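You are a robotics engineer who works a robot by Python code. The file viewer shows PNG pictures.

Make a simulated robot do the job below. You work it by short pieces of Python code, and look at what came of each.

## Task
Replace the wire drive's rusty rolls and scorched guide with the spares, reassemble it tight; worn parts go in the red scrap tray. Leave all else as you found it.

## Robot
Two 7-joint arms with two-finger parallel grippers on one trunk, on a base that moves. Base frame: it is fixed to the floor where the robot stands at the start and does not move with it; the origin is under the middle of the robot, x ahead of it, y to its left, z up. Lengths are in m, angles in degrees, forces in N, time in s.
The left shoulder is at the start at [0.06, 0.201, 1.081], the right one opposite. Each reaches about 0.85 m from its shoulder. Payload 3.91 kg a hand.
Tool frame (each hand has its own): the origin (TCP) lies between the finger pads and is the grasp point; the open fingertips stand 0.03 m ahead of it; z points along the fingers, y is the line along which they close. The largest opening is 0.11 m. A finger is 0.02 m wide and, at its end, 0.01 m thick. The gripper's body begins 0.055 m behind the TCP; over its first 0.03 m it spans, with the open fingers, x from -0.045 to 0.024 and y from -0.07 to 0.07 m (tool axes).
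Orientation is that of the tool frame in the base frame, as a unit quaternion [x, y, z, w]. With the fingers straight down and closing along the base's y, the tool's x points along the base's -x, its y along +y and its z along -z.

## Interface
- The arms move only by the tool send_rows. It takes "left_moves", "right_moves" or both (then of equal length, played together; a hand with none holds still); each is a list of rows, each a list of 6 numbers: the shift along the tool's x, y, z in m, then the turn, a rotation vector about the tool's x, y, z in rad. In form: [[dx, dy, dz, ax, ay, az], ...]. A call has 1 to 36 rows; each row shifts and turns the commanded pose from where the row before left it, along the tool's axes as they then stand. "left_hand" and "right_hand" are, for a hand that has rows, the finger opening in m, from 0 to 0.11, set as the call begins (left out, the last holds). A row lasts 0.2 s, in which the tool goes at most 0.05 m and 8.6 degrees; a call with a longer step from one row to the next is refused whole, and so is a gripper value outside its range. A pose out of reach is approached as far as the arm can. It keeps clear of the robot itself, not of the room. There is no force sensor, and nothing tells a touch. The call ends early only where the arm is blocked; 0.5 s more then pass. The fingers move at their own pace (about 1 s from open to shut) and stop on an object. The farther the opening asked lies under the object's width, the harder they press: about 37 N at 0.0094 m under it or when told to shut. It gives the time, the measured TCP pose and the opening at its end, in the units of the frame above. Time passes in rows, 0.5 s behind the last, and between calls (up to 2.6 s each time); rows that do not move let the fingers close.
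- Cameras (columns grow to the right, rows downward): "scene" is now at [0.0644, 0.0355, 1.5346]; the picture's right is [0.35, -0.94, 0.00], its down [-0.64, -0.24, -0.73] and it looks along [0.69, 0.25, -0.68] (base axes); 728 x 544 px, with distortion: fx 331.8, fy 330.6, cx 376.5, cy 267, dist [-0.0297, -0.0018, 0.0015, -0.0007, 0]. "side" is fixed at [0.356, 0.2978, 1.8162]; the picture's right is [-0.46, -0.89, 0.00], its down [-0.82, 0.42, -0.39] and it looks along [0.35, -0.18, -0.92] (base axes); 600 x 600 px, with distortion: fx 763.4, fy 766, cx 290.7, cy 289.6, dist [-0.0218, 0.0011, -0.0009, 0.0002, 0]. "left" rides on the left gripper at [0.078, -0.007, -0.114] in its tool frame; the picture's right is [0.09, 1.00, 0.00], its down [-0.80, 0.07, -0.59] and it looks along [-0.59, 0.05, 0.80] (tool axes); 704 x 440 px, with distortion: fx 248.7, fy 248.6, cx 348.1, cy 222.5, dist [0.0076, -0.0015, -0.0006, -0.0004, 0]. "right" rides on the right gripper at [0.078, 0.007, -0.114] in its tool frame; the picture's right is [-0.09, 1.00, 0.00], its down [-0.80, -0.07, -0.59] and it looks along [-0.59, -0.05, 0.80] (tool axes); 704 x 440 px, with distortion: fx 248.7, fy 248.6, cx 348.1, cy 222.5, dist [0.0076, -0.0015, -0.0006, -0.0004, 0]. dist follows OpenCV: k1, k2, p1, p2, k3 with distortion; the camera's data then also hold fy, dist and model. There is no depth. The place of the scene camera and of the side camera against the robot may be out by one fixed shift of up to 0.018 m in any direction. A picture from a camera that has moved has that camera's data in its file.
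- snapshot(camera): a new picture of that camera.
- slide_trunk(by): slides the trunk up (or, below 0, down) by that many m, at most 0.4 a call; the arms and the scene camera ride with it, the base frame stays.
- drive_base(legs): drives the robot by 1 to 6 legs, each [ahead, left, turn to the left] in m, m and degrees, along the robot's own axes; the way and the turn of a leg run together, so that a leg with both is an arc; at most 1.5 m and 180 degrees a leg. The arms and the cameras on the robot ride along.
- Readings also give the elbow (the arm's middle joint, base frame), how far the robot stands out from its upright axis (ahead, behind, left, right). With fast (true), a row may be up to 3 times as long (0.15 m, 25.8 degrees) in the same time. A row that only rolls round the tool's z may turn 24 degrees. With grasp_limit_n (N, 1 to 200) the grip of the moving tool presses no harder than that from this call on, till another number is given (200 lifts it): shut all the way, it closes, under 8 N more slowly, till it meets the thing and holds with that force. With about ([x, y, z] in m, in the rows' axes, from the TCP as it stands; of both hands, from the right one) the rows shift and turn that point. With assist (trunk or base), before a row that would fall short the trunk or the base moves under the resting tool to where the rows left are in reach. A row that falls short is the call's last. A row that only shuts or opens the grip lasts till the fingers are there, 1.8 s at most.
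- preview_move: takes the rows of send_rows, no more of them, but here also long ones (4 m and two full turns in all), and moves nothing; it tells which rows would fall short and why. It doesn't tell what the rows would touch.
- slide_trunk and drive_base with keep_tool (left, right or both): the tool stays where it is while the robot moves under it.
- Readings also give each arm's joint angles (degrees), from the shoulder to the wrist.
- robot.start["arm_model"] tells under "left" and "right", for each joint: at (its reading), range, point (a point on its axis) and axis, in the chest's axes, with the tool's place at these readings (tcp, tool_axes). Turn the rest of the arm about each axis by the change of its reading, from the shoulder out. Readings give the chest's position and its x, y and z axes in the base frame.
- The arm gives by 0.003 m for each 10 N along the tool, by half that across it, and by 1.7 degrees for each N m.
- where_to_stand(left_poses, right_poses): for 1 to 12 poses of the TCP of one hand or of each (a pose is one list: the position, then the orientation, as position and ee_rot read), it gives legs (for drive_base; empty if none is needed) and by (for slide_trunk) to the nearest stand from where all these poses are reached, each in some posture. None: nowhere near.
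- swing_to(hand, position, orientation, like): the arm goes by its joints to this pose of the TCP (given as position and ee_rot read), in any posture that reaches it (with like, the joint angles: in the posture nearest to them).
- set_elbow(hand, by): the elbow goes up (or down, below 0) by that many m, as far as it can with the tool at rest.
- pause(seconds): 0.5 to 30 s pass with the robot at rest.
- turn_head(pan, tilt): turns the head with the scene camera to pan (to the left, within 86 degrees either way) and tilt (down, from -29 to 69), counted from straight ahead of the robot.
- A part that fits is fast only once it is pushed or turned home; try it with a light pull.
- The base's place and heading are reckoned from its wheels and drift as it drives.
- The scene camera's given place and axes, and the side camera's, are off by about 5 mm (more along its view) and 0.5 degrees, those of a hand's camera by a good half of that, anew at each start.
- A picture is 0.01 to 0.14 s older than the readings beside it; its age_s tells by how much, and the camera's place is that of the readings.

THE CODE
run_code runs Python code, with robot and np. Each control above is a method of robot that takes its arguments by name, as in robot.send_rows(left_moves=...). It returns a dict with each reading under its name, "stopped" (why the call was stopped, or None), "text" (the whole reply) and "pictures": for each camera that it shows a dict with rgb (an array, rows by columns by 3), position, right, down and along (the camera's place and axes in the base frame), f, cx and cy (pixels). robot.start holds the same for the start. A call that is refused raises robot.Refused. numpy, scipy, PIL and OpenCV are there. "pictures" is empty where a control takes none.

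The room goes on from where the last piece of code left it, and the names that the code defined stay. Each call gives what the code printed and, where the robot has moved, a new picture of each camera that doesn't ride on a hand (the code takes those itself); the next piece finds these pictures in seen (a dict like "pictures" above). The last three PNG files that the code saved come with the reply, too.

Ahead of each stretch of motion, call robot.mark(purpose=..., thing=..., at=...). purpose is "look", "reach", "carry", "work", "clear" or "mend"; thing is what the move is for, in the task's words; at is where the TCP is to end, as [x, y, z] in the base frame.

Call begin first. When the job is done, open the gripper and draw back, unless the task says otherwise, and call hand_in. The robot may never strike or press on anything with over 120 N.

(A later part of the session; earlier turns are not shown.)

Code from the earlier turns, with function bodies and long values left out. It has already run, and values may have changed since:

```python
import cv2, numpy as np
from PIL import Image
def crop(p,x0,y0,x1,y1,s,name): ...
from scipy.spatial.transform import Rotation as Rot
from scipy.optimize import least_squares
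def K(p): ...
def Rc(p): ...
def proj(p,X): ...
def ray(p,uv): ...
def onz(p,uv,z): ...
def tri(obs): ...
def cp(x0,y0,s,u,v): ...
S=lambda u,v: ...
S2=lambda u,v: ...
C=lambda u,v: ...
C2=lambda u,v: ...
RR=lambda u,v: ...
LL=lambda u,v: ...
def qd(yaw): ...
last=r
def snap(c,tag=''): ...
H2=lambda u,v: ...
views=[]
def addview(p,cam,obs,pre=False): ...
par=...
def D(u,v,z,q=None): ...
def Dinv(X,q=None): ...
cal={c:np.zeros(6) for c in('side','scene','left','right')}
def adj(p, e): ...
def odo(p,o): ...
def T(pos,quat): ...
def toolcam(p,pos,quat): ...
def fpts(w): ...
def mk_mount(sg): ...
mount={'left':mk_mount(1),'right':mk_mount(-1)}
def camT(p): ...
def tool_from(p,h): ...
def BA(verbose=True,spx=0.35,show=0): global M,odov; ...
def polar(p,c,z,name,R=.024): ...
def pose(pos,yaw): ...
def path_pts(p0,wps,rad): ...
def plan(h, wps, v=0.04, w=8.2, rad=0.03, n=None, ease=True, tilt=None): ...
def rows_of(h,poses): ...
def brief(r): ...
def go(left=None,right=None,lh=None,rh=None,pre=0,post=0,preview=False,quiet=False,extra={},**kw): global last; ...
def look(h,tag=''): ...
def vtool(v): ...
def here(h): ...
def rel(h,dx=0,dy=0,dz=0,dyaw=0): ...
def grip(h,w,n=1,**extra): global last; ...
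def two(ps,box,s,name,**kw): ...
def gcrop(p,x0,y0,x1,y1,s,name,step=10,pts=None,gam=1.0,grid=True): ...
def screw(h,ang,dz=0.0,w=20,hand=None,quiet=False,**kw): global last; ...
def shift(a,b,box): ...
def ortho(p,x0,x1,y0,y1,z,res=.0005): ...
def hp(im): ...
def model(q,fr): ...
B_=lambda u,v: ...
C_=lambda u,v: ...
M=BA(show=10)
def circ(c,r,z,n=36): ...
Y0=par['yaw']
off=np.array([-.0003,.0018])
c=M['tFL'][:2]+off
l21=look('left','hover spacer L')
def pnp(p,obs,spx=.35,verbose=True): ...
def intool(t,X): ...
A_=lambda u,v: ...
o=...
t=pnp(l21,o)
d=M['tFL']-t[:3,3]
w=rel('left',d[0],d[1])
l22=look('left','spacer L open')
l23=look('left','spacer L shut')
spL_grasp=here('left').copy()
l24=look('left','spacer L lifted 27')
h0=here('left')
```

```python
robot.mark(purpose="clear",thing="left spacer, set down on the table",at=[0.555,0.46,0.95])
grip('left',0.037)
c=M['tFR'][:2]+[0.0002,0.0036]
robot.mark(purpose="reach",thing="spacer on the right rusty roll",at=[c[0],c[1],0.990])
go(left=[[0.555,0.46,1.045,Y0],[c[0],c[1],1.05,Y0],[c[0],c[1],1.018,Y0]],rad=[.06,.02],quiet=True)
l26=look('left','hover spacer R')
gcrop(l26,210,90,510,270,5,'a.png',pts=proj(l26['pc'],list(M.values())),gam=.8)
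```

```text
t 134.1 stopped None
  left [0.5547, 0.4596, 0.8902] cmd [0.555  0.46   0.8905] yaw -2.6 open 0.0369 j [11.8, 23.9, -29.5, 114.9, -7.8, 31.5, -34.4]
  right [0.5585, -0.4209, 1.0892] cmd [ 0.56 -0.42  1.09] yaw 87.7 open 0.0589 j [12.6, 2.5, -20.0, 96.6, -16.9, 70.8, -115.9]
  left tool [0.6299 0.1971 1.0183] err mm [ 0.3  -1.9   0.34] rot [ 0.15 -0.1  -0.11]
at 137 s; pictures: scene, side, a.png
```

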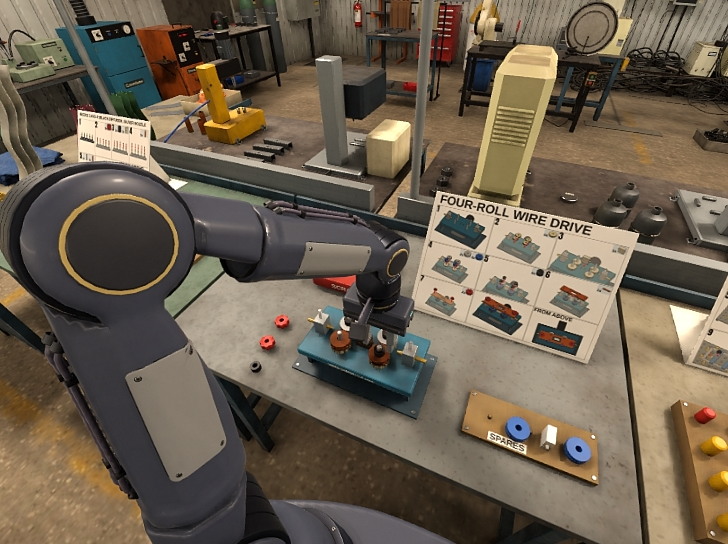

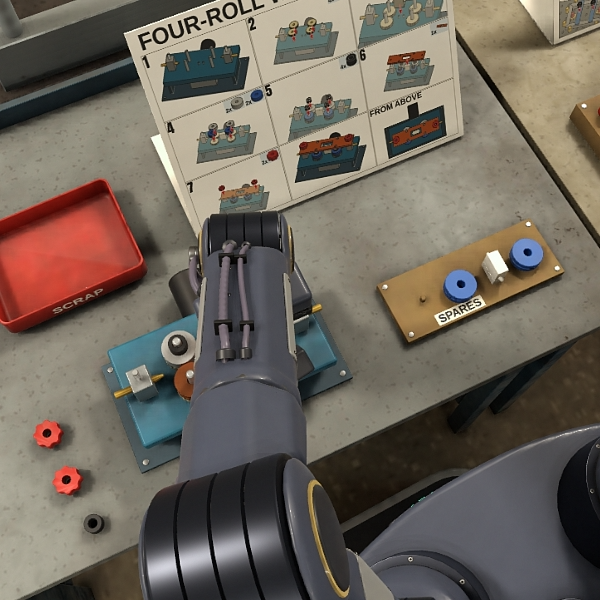

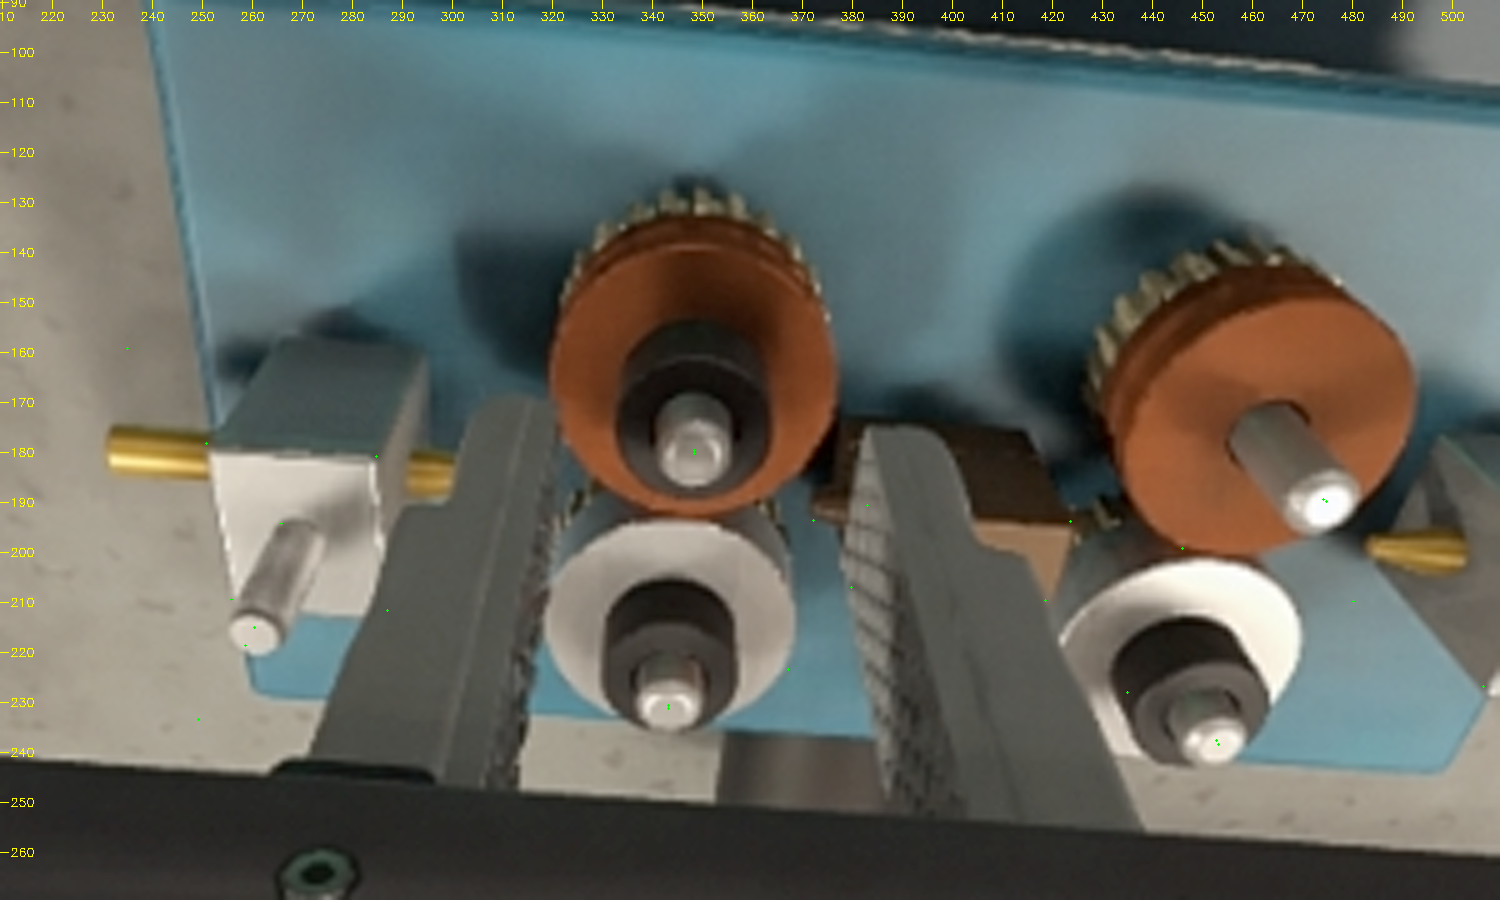

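```python
A_=lambda u,v:cp(210,90,5,u,v)
o=dict(tFR=A_(692,457),tFL=A_(1324,503),tBR=A_(667,708),tBL=A_(1214,743),studR=A_(254,635),oRFR=A_(209,451),oRFL=A_(376,460),gFL=A_(1073,527))
t=pnp(l26,o);addview(l26,'left',o)
print(intool(t,M['tFR']))
mL=lambda:adj(mount['left'],cal['left'])
print('axis px',proj(mL(),[[0,0,z] for z in(0.013,0.019,0.038)]))
d=M['tFR']-t[:3,3]
w=rel('left',d[0],d[1]+0.0002);w[2]=0.990;print(w)
go(left=[w],v=.015,quiet=True)
l27=look('left','spacer R open')
grip('left',0.0)
l28=look('left','spacer R shut');spR_grasp=here('left').copy()
two([l27,l28],(290,130,420,260),6,'a.png',X=list(M.values()),gam=.7)
```

```text
pnp rms 0.35 tool [0.6292 0.1971 1.018 ] -cmd mm [-0.41 -1.92  0.02] rot [ 0.16 -0.09 -0.18]
[-0.0002 -0.0018  0.0377]
axis px [[351.5912 200.2315]
 [351.4351 195.0127]
 [351.0007 180.5023]]
[ 0.6298  0.1975  0.99   -2.5541]
  left tool [0.6298 0.196  0.9914] err mm [-0.04 -1.54  1.36] rot [ 0.07 -0.19 -0.15]
t 139.0 stopped None
  left [0.6298, 0.1959, 0.9909] cmd [0.6298 0.1975 0.99  ] yaw -2.6 open 0.0206 j [-23.2, 23.7, -12.3, 110.9, -18.9, 51.6, 21.5]
  right [0.5576, -0.4201, 1.0878] cmd [ 0.56 -0.42  1.09] yaw 87.7 open 0.0589 j [12.6, 2.6, -20.0, 96.5, -16.9, 70.8, -115.9]
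  left tool [0.6302 0.1952 0.9913] err mm [ 0.34 -2.27  1.26] rot [ 0.02  0.03 -0.1 ]
at 139 s; pictures: scene, side, a.png
```

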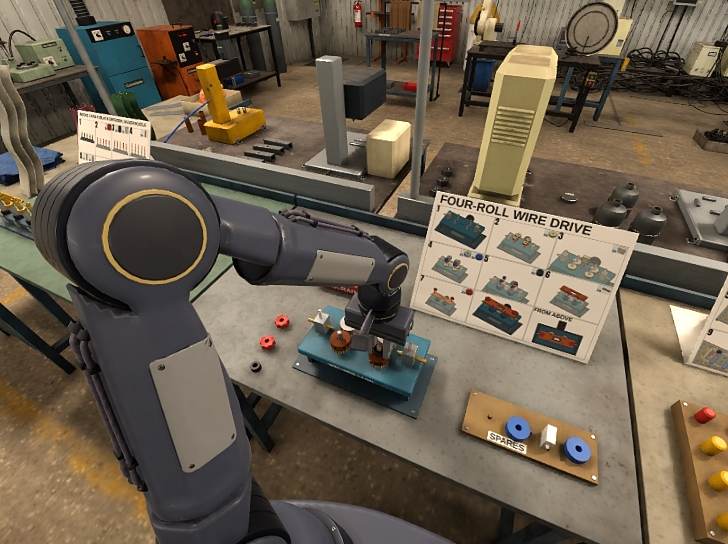

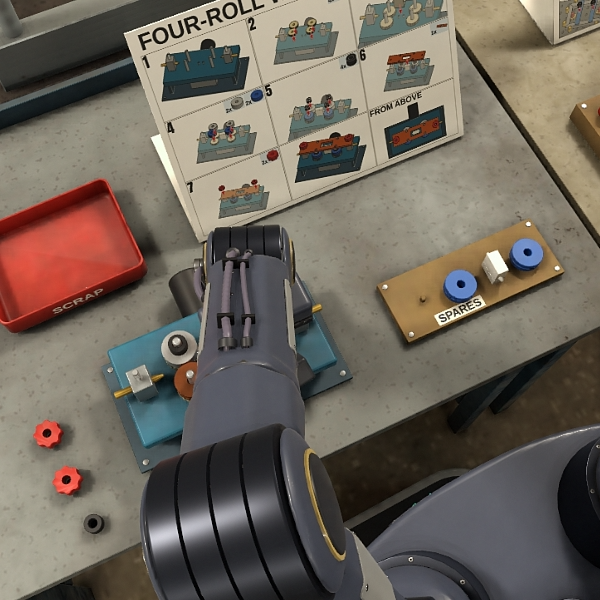

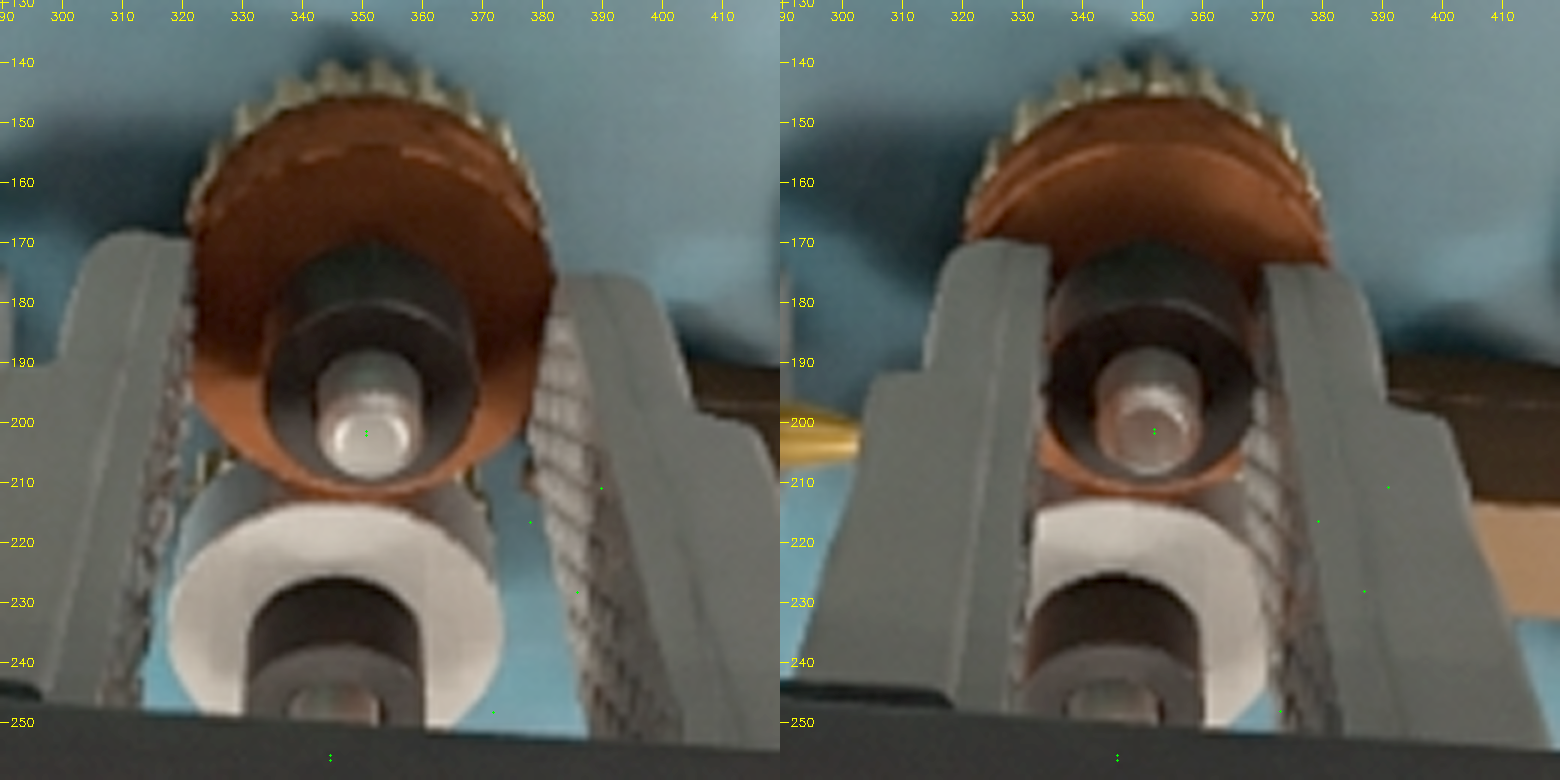

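```python
robot.mark(purpose="carry",thing="right spacer, off its pin and onto the table",at=[0.56,0.53,0.890])
go(left=[rel('left',dz=0.027)],v=.008,quiet=True)
l29=look('left','spacer R lifted 27')
h0=here('left')
if last['left_opening']>0.018 and abs(l29['tool'][2,3]-h0[2])<0.004:
    go(left=[[h0[0],h0[1],1.055,Y0],[0.56,0.53,1.045,Y0],[0.56,0.53,0.903,Y0]],rad=[.03,.06],quiet=True)
    go(left=[[0.56,0.53,0.8903,Y0]],v=.007)
    l30=look('left','spacer R down');parkSR=here('left').copy()
    two([l29,l30],(290,130,420,260),6,'b.png',gam=.7)
```

```text
left tool [0.6288 0.1971 1.0165] err mm [-1.07 -0.41 -0.47] rot [ 0.05 -0.02 -0.1 ]
t 145.8 stopped None
  left [0.5617, 0.5304, 0.891] cmd [0.56   0.53   0.8903] yaw -2.6 open 0.0206 j [20.0, 27.3, -30.4, 103.9, -0.6, 37.3, -48.2]
  right [0.5584, -0.4208, 1.0891] cmd [ 0.56 -0.42  1.09] yaw 87.7 open 0.0589 j [12.6, 2.5, -20.0, 96.5, -16.9, 70.8, -115.9]
  left tool [0.5601 0.5293 0.8909] err mm [ 0.07 -0.68  0.63] rot [ 0.04 -0.02 -0.06]
at 146 s; pictures: scene, side, b.png
```

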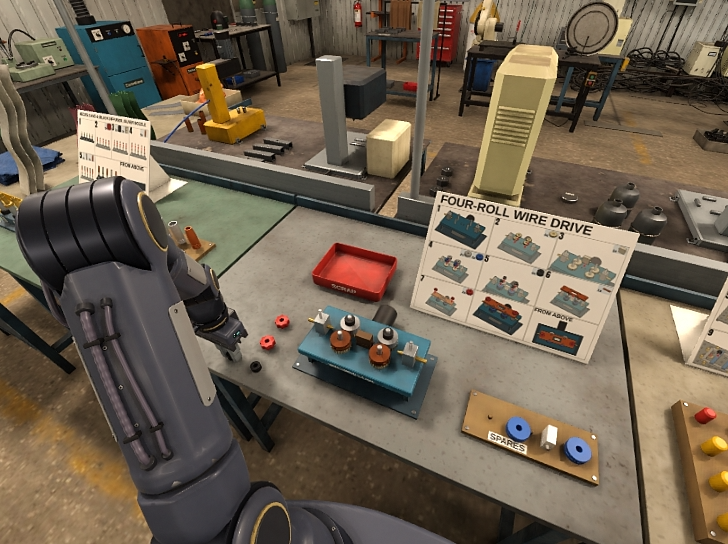

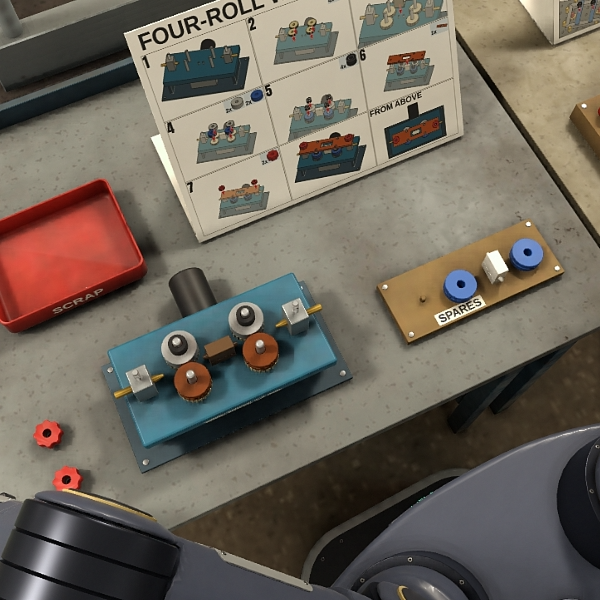

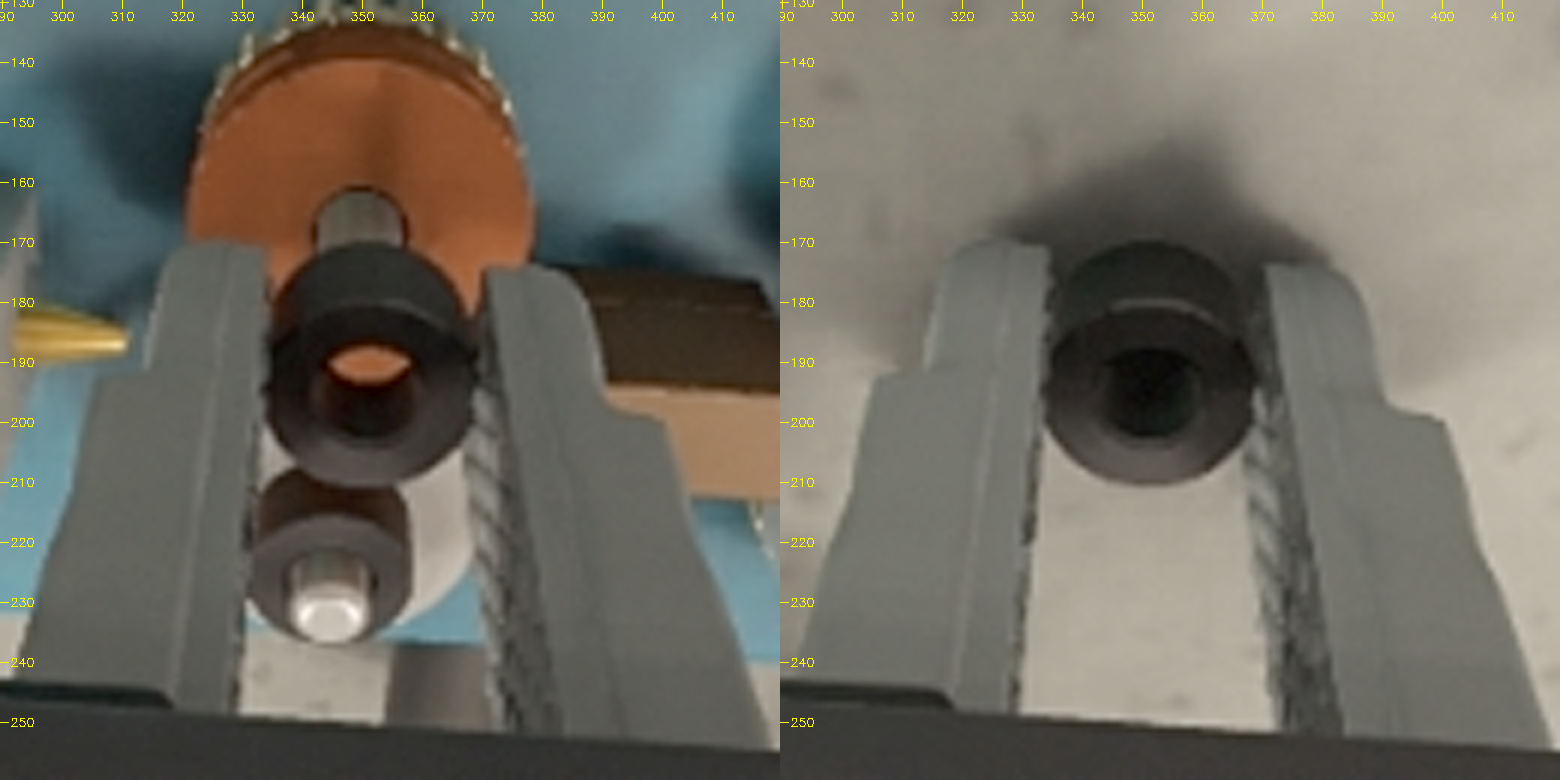

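```python
robot.mark(purpose="clear",thing="right spacer, set down on the table",at=[0.56,0.53,0.95])
grip('left',0.051)
c=spL_grasp[:2]+[-0.0005,0.0002]
robot.mark(purpose="reach",thing="left rusty roll",at=[c[0],c[1],0.975])
go(left=[[0.56,0.53,1.045,Y0],[c[0],c[1],1.05,Y0],[c[0],c[1],1.008,Y0]],rad=[.06,.02],quiet=True)
l31=look('left','hover roll L')
gcrop(l31,200,90,500,270,5,'a.png',pts=proj(l31['pc'],list(M.values())),gam=.8)
v=views[11]['pc']
Image.fromarray(np.hstack([ortho(views[0]['pc'],.78,1.02,.22,.52,.897),ortho(v,.78,1.02,.22,.52,.897),ortho(v,.78,1.02,.22,.52,.861)])).save('b.png')
```

```text
t 146.6 stopped None
  left [0.5613, 0.5306, 0.8908] cmd [0.56   0.53   0.8903] yaw -2.6 open 0.0506 j [20.0, 27.3, -30.4, 103.9, -0.6, 37.3, -48.2]
  right [0.5583, -0.4209, 1.0891] cmd [ 0.56 -0.42  1.09] yaw 87.7 open 0.0589 j [12.6, 2.5, -20.0, 96.5, -16.9, 70.8, -115.9]
  left tool [0.6336 0.2836 1.0083] err mm [ 0.29 -0.94  0.33] rot [ 0.12  0.06 -0.09]
at 149 s; pictures: scene, side, a.png, b.png
```

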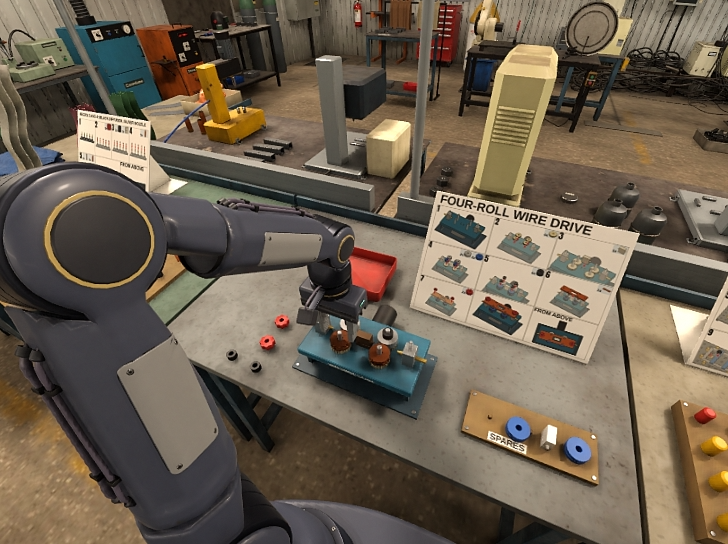

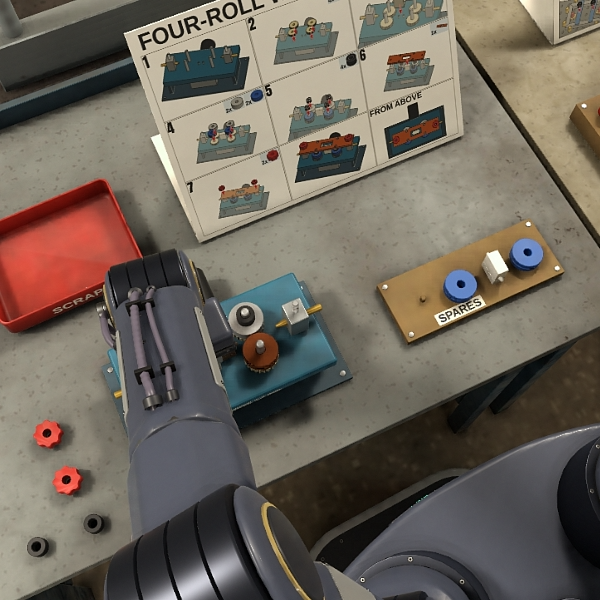

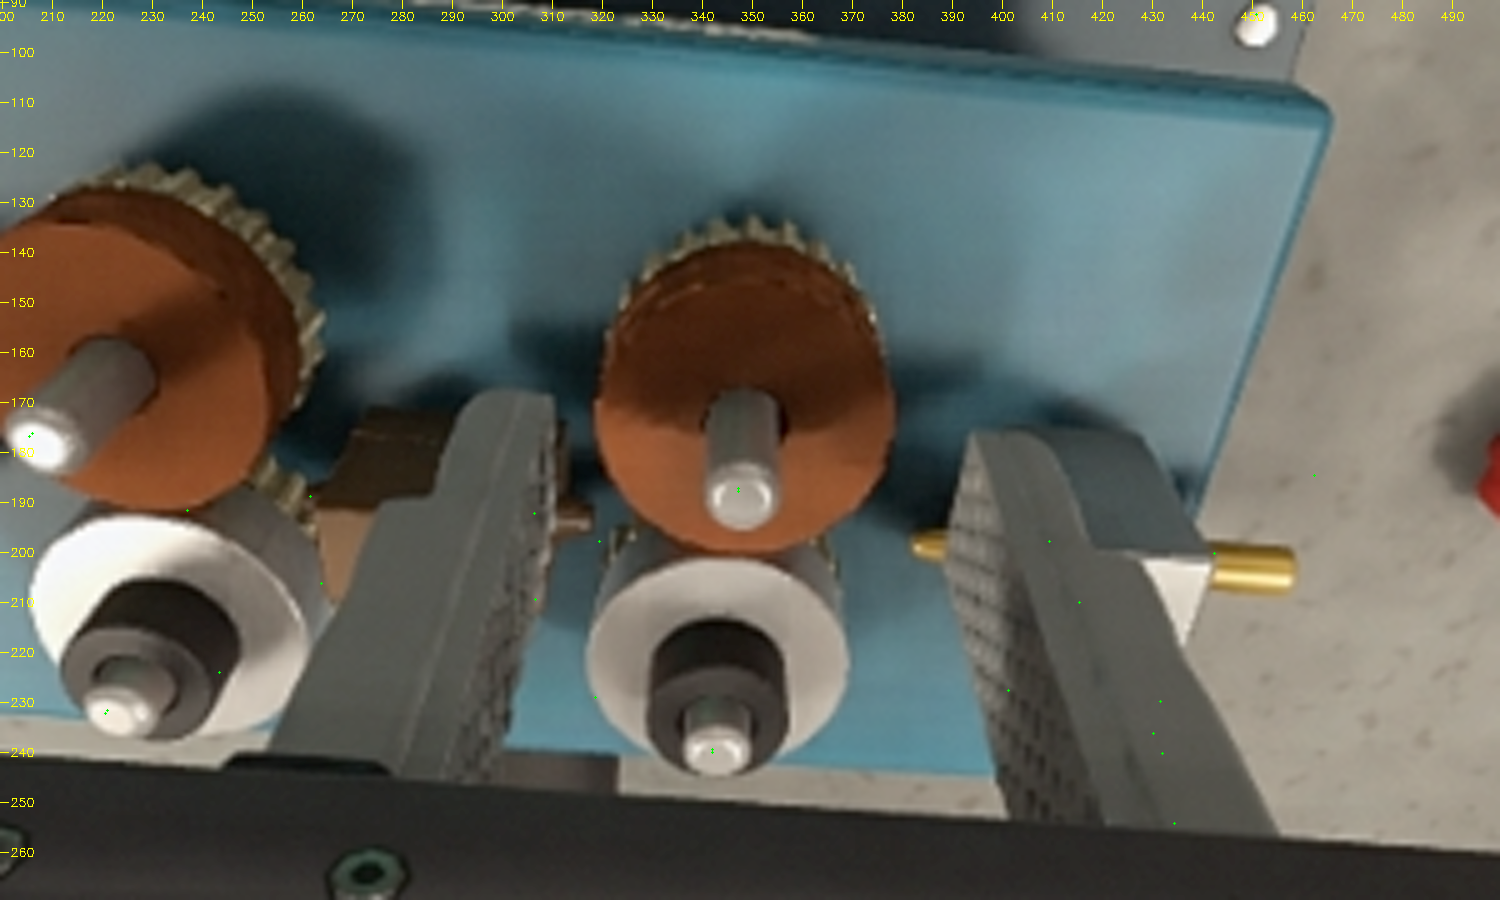

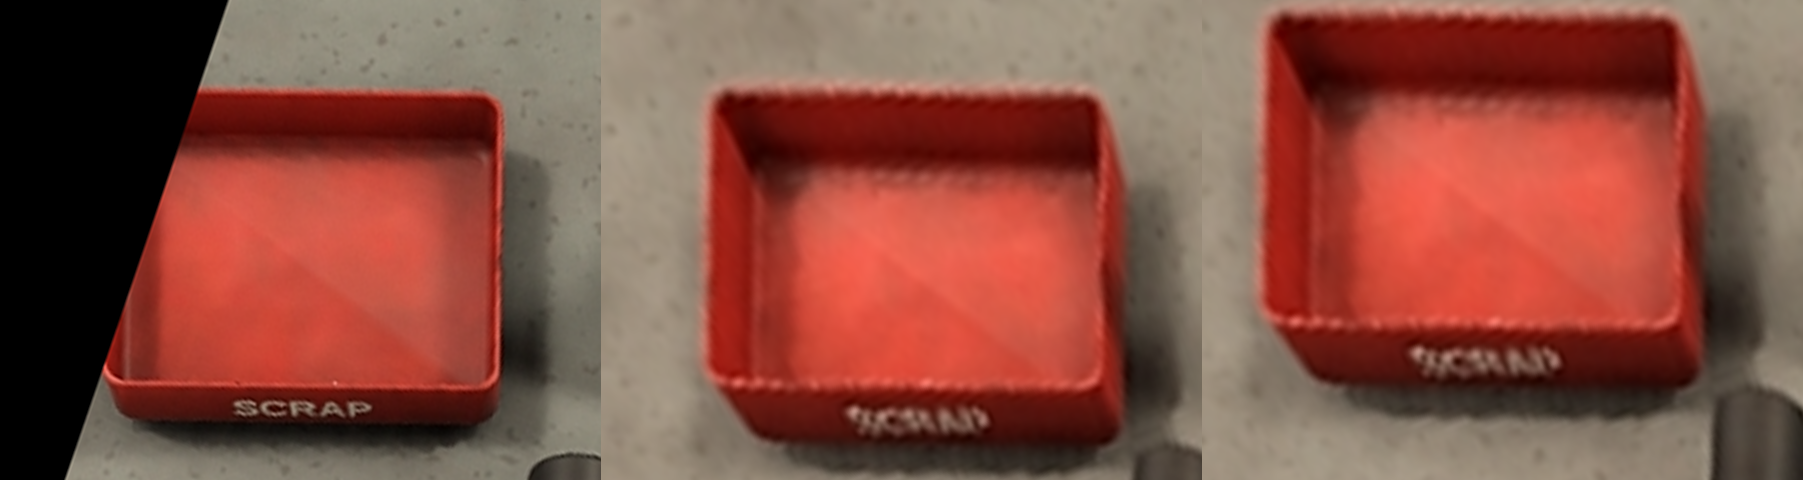

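```python
A_=lambda u,v:cp(200,90,5,u,v)
o=dict(tFL=A_(742,497),tFR=A_(39,444),tBL=A_(717,753),tBR=A_(113,717),oLFL=A_(1215,558),gFR=A_(317,506),boltFL=A_(1257,25))
t=pnp(l31,o)
print(intool(t,M['tFL']))
d=M['tFL']-t[:3,3]
w=rel('left',d[0]-0.0004,d[1]);w[2]=0.975;print(w)
go(left=[w],v=.012,quiet=True)
l32=look('left','roll L open')
grip('left',0.0)
l33=look('left','roll L shut');rollL_grasp=here('left').copy()
two([l32,l33],(280,120,430,260),5,'a.png',X=list(M.values()),gam=.7)
```

```text
pnp rms 0.29 tool [0.6324 0.2831 1.0084] -cmd mm [-0.9  -1.52  0.38] rot [ 0.13  0.17 -0.13]
[-0.001  -0.0019  0.028 ]
[ 0.6338  0.2827  0.975  -2.5541]
  left tool [0.6333 0.2804 0.9765] err mm [-0.5  -2.24  1.48] rot [ 0.06  0.09 -0.1 ]
t 152.0 stopped None
  left [0.633, 0.2808, 0.9774] cmd [0.6338 0.2827 0.975 ] yaw -2.6 open 0.0414 j [-15.2, 21.3, -18.8, 111.6, -18.4, 48.4, 7.2]
  right [0.5568, -0.4204, 1.0879] cmd [ 0.56 -0.42  1.09] yaw 87.7 open 0.0589 j [12.6, 2.5, -20.0, 96.5, -16.9, 70.8, -115.9]
  left tool [0.6326 0.2803 0.9756] err mm [-1.13 -2.34  0.56] rot [ 0.38 -0.1  -0.12]
at 152 s; pictures: scene, side, a.png
```

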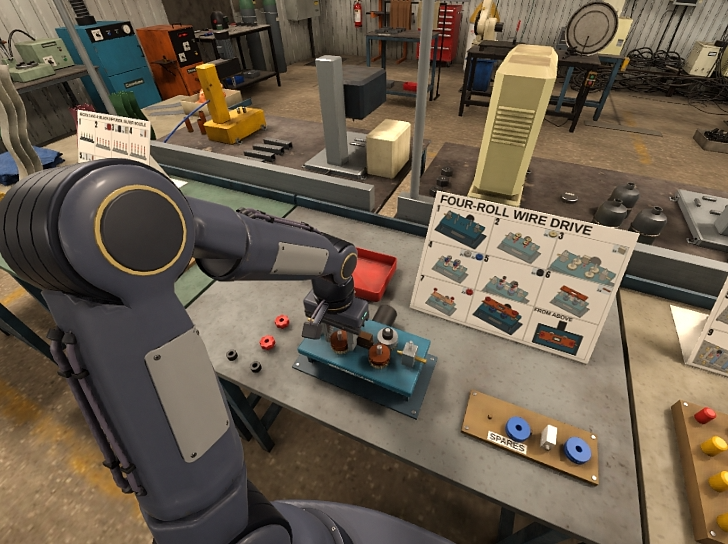

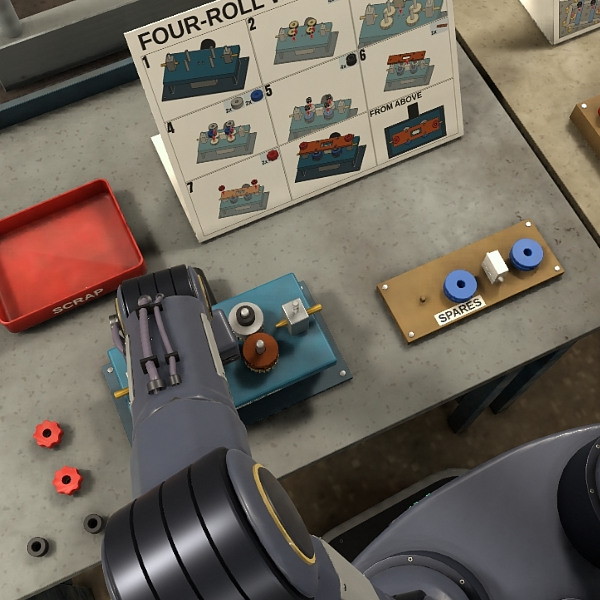

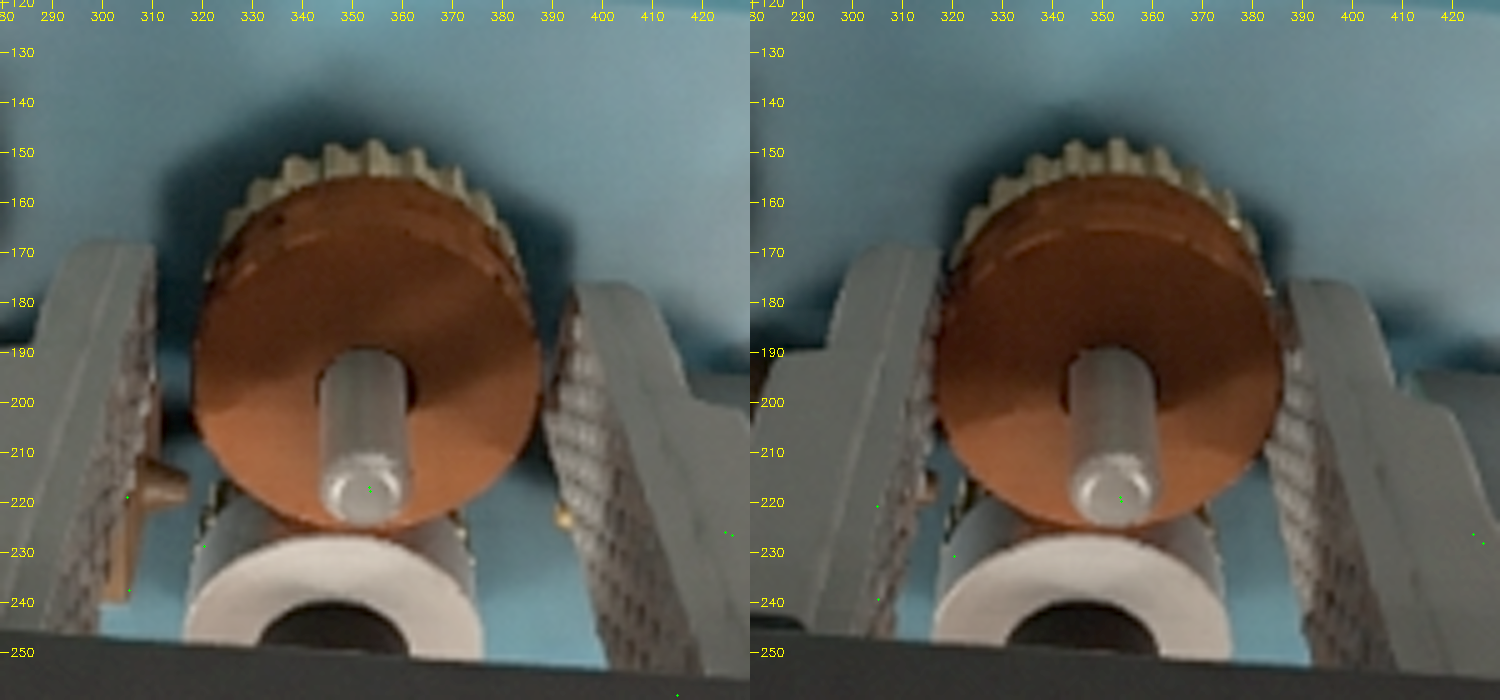

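```python
robot.mark(purpose="carry",thing="left rusty roll, to the red scrap tray",at=[0.868,0.41,0.896])
go(left=[rel('left',dz=0.043)],v=.009)
l34=look('left','roll L lifted 43')
two([l33,l34],(280,110,430,260),5,'a.png',X=list(M.values()),gam=.7)
crop(robot.snapshot(camera='scene')['pictures']['scene'],295,285,405,375,10,'b.png')
h0=here('left')
wp=[[h0[0],h0[1],1.06,Y0],[0.868,0.41,1.03,Y0],[0.868,0.41,0.896,Y0]]
go(left=wp,rad=[.02,.06],preview=True)
```

```text
t 153.9 stopped None
  left [0.6344, 0.2809, 1.0185] cmd [0.6338 0.2827 1.018 ] yaw -2.6 open 0.0414 j [-17.0, 16.7, -17.9, 108.3, -18.0, 56.6, 7.1]
  right [0.5567, -0.4204, 1.0878] cmd [ 0.56 -0.42  1.09] yaw 87.7 open 0.0589 j [12.6, 2.5, -20.0, 96.5, -16.9, 70.8, -115.9]
  left tool [0.6341 0.2795 1.018 ] err mm [ 0.34 -3.12  0.02] rot [-0.05 -0.24 -0.06]
every row is in reach
at 154 s; pictures: scene, side, a.png, b.png
```

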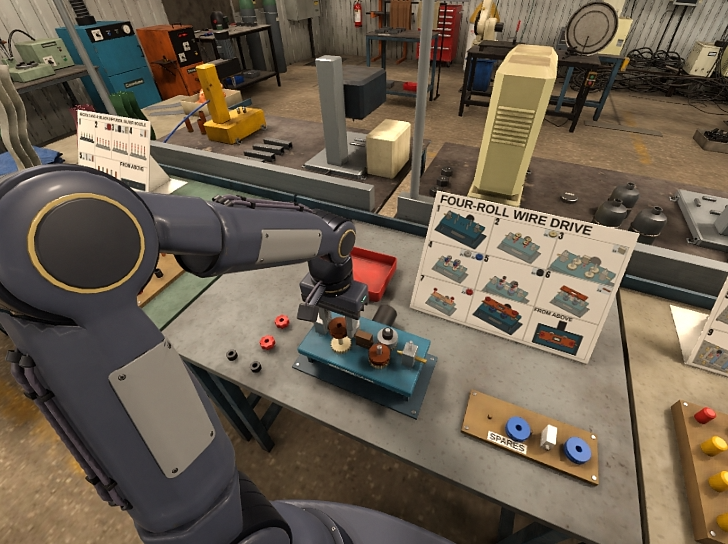

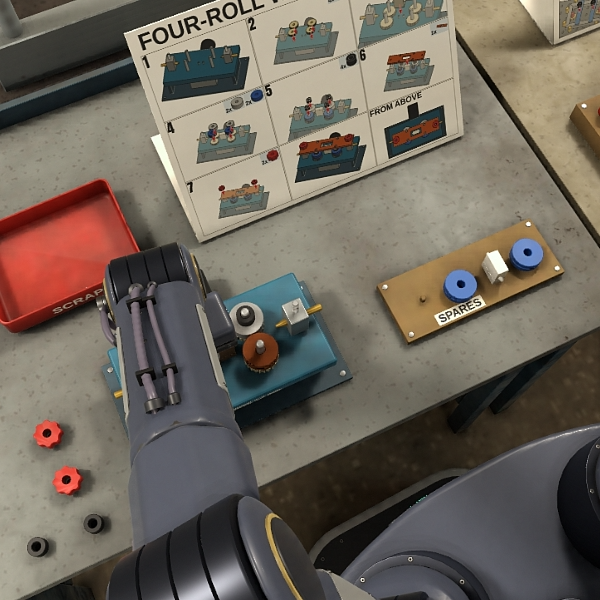

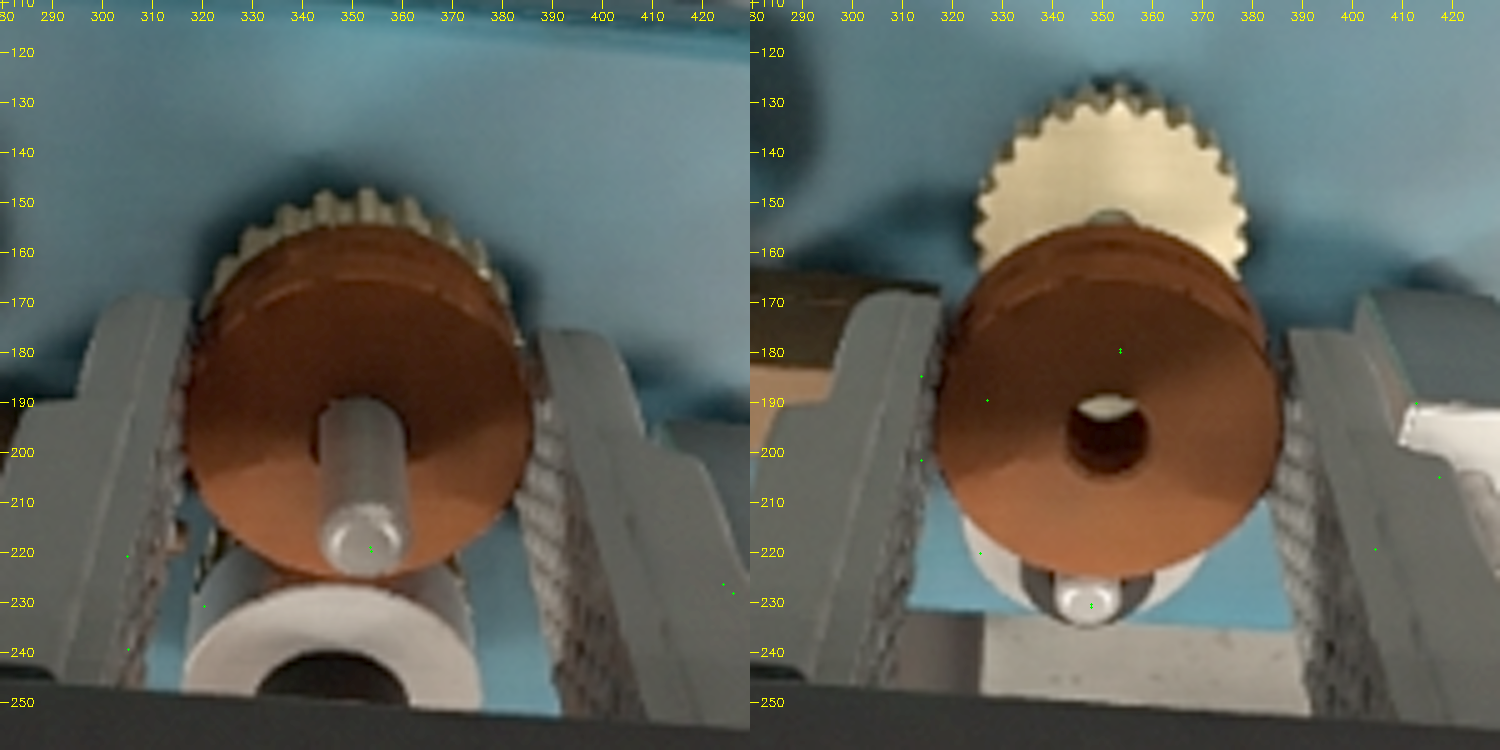

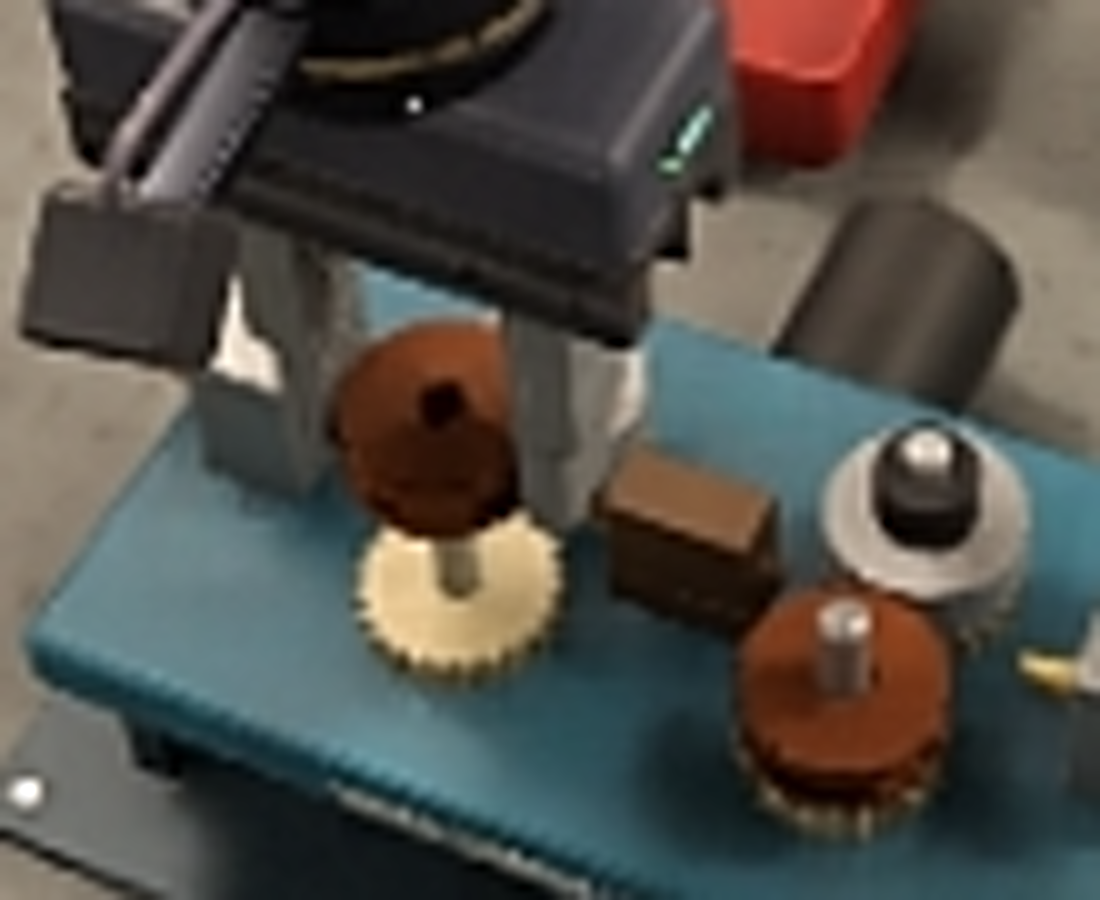

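```python
go(left=wp,rad=[.02,.06])
l35=look('left','roll L in tray')
robot.mark(purpose="clear",thing="left rusty roll, in the scrap tray",at=[0.868,0.41,0.96])
grip('left',0.051)
c=spR_grasp[:2]+[-0.0003,-0.0003]
robot.mark(purpose="reach",thing="right rusty roll",at=[c[0],c[1],0.975])
go(left=[[0.868,0.41,1.03,Y0],[c[0],c[1],1.07,Y0],[c[0],c[1],1.008,Y0]],rad=[.06,.025],quiet=True)
l36=look('left','hover roll R')
gcrop(l36,210,90,510,270,5,'a.png',pts=proj(l36['pc'],list(M.values())),gam=.8)
crop(l35,0,0,704,440,1,'b.png')
```

```text
t 156.7 stopped None
  left [0.8694, 0.4082, 0.8967] cmd [0.868 0.41  0.896] yaw -2.6 open 0.0414 j [8.8, 63.6, -16.3, 41.2, -4.8, 70.3, -16.9]
  right [0.5567, -0.4201, 1.088] cmd [ 0.56 -0.42  1.09] yaw 87.7 open 0.0589 j [12.6, 2.4, -20.0, 96.7, -17.0, 70.7, -116.0]
  left tool [0.8682 0.4083 0.897 ] err mm [ 0.19 -1.66  1.01] rot [-0.06 -0.23  0.02]
t 157.4 stopped None
  left [0.8685, 0.4086, 0.8973] cmd [0.868 0.41  0.896] yaw -2.6 open 0.0514 j [8.8, 63.6, -16.3, 41.1, -4.9, 70.5, -16.9]
  right [0.5567, -0.4202, 1.0879] cmd [ 0.56 -0.42  1.09] yaw 87.7 open 0.0589 j [12.6, 2.4, -20.0, 96.7, -16.9, 70.7, -116.0]
  left tool [0.6299 0.1929 1.0078] err mm [ 0.36 -4.29 -0.15] rot [-0.08 -0.18 -0.11]
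at 161 s; pictures: scene, side, a.png, b.png
```

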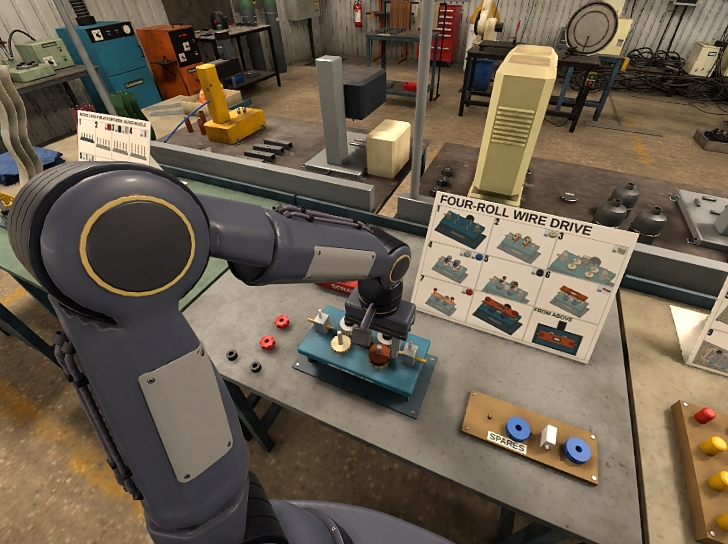

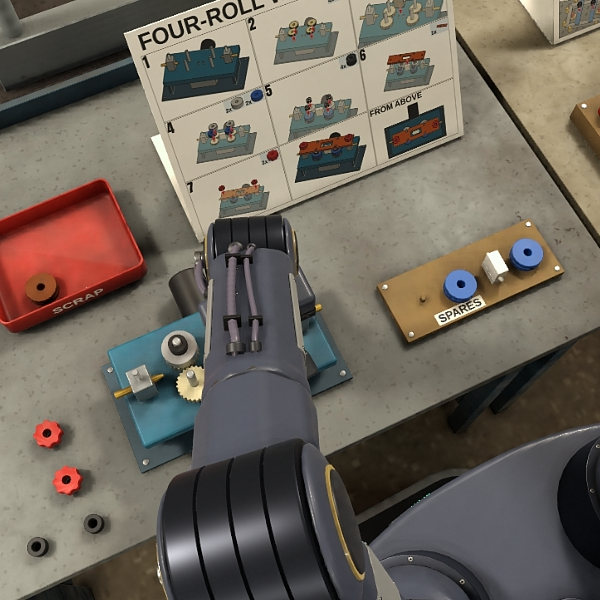

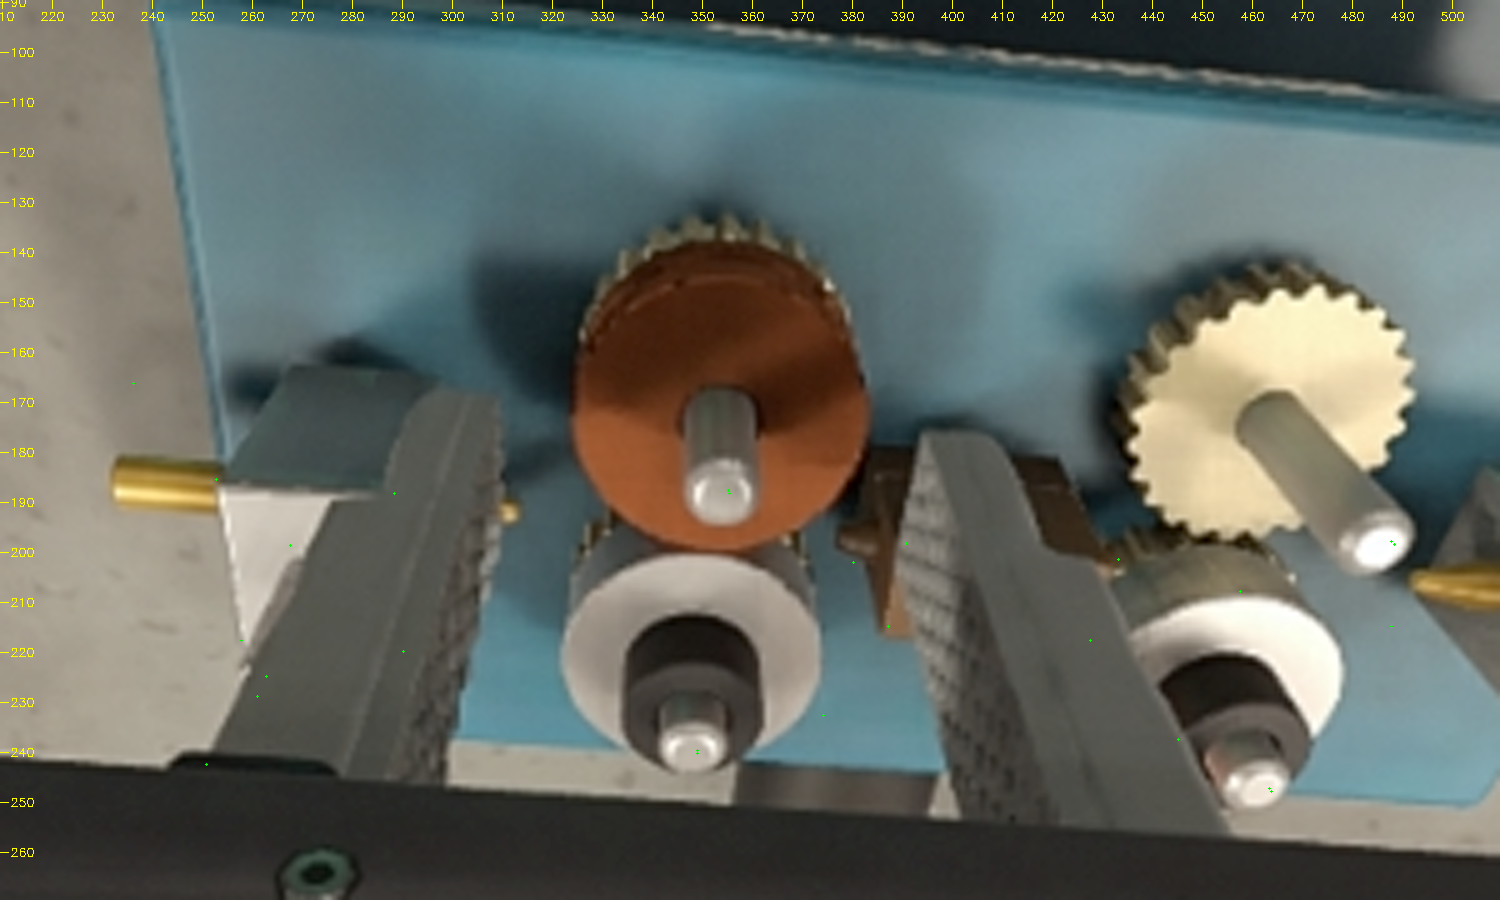

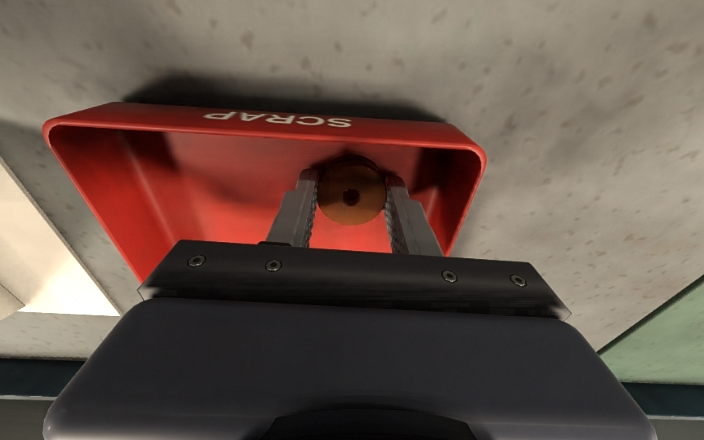

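```python
A_=lambda u,v:cp(210,90,5,u,v)
o=dict(tFR=A_(721,495),tFL=A_(1378,546),tBR=A_(691,750),tBL=A_(1256,787),oRFR=A_(215,487))
t=pnp(l36,o)
print(intool(t,M['tFR']))
d=M['tFR']-t[:3,3]
w=rel('left',d[0],d[1]);w[2]=0.975;print(w)
go(left=[w],v=.012,quiet=True)
l37=look('left','roll R open')
grip('left',0.0)
l38=look('left','roll R shut');rollR_grasp=here('left').copy()
two([l37,l38],(280,120,430,260),5,'a.png',X=list(M.values()),gam=.7)
```

```text
pnp rms 0.28 tool [0.6285 0.1936 1.0091] -cmd mm [-1.09 -3.56  1.06] rot [-0.02 -0.2  -0.12]
[-0.0008  0.0018  0.0287]
[ 0.6305  0.1989  0.975  -2.5541]
  left tool [0.63   0.1979 0.9765] err mm [-0.55 -1.08  1.54] rot [ 0.09 -0.17 -0.1 ]
t 163.2 stopped None
  left [0.6314, 0.1959, 0.9761] cmd [0.6305 0.1989 0.975 ] yaw -2.6 open 0.0413 j [-25.9, 25.8, -16.8, 111.8, -16.8, 48.3, 19.4]
  right [0.5567, -0.4208, 1.0877] cmd [ 0.56 -0.42  1.09] yaw 87.7 open 0.0589 j [12.6, 2.5, -20.0, 96.6, -16.9, 70.8, -115.9]
  left tool [0.6298 0.196  0.9773] err mm [-0.76 -2.99  2.25] rot [-0.03  0.03 -0.01]
at 163 s; pictures: scene, side, a.png
```

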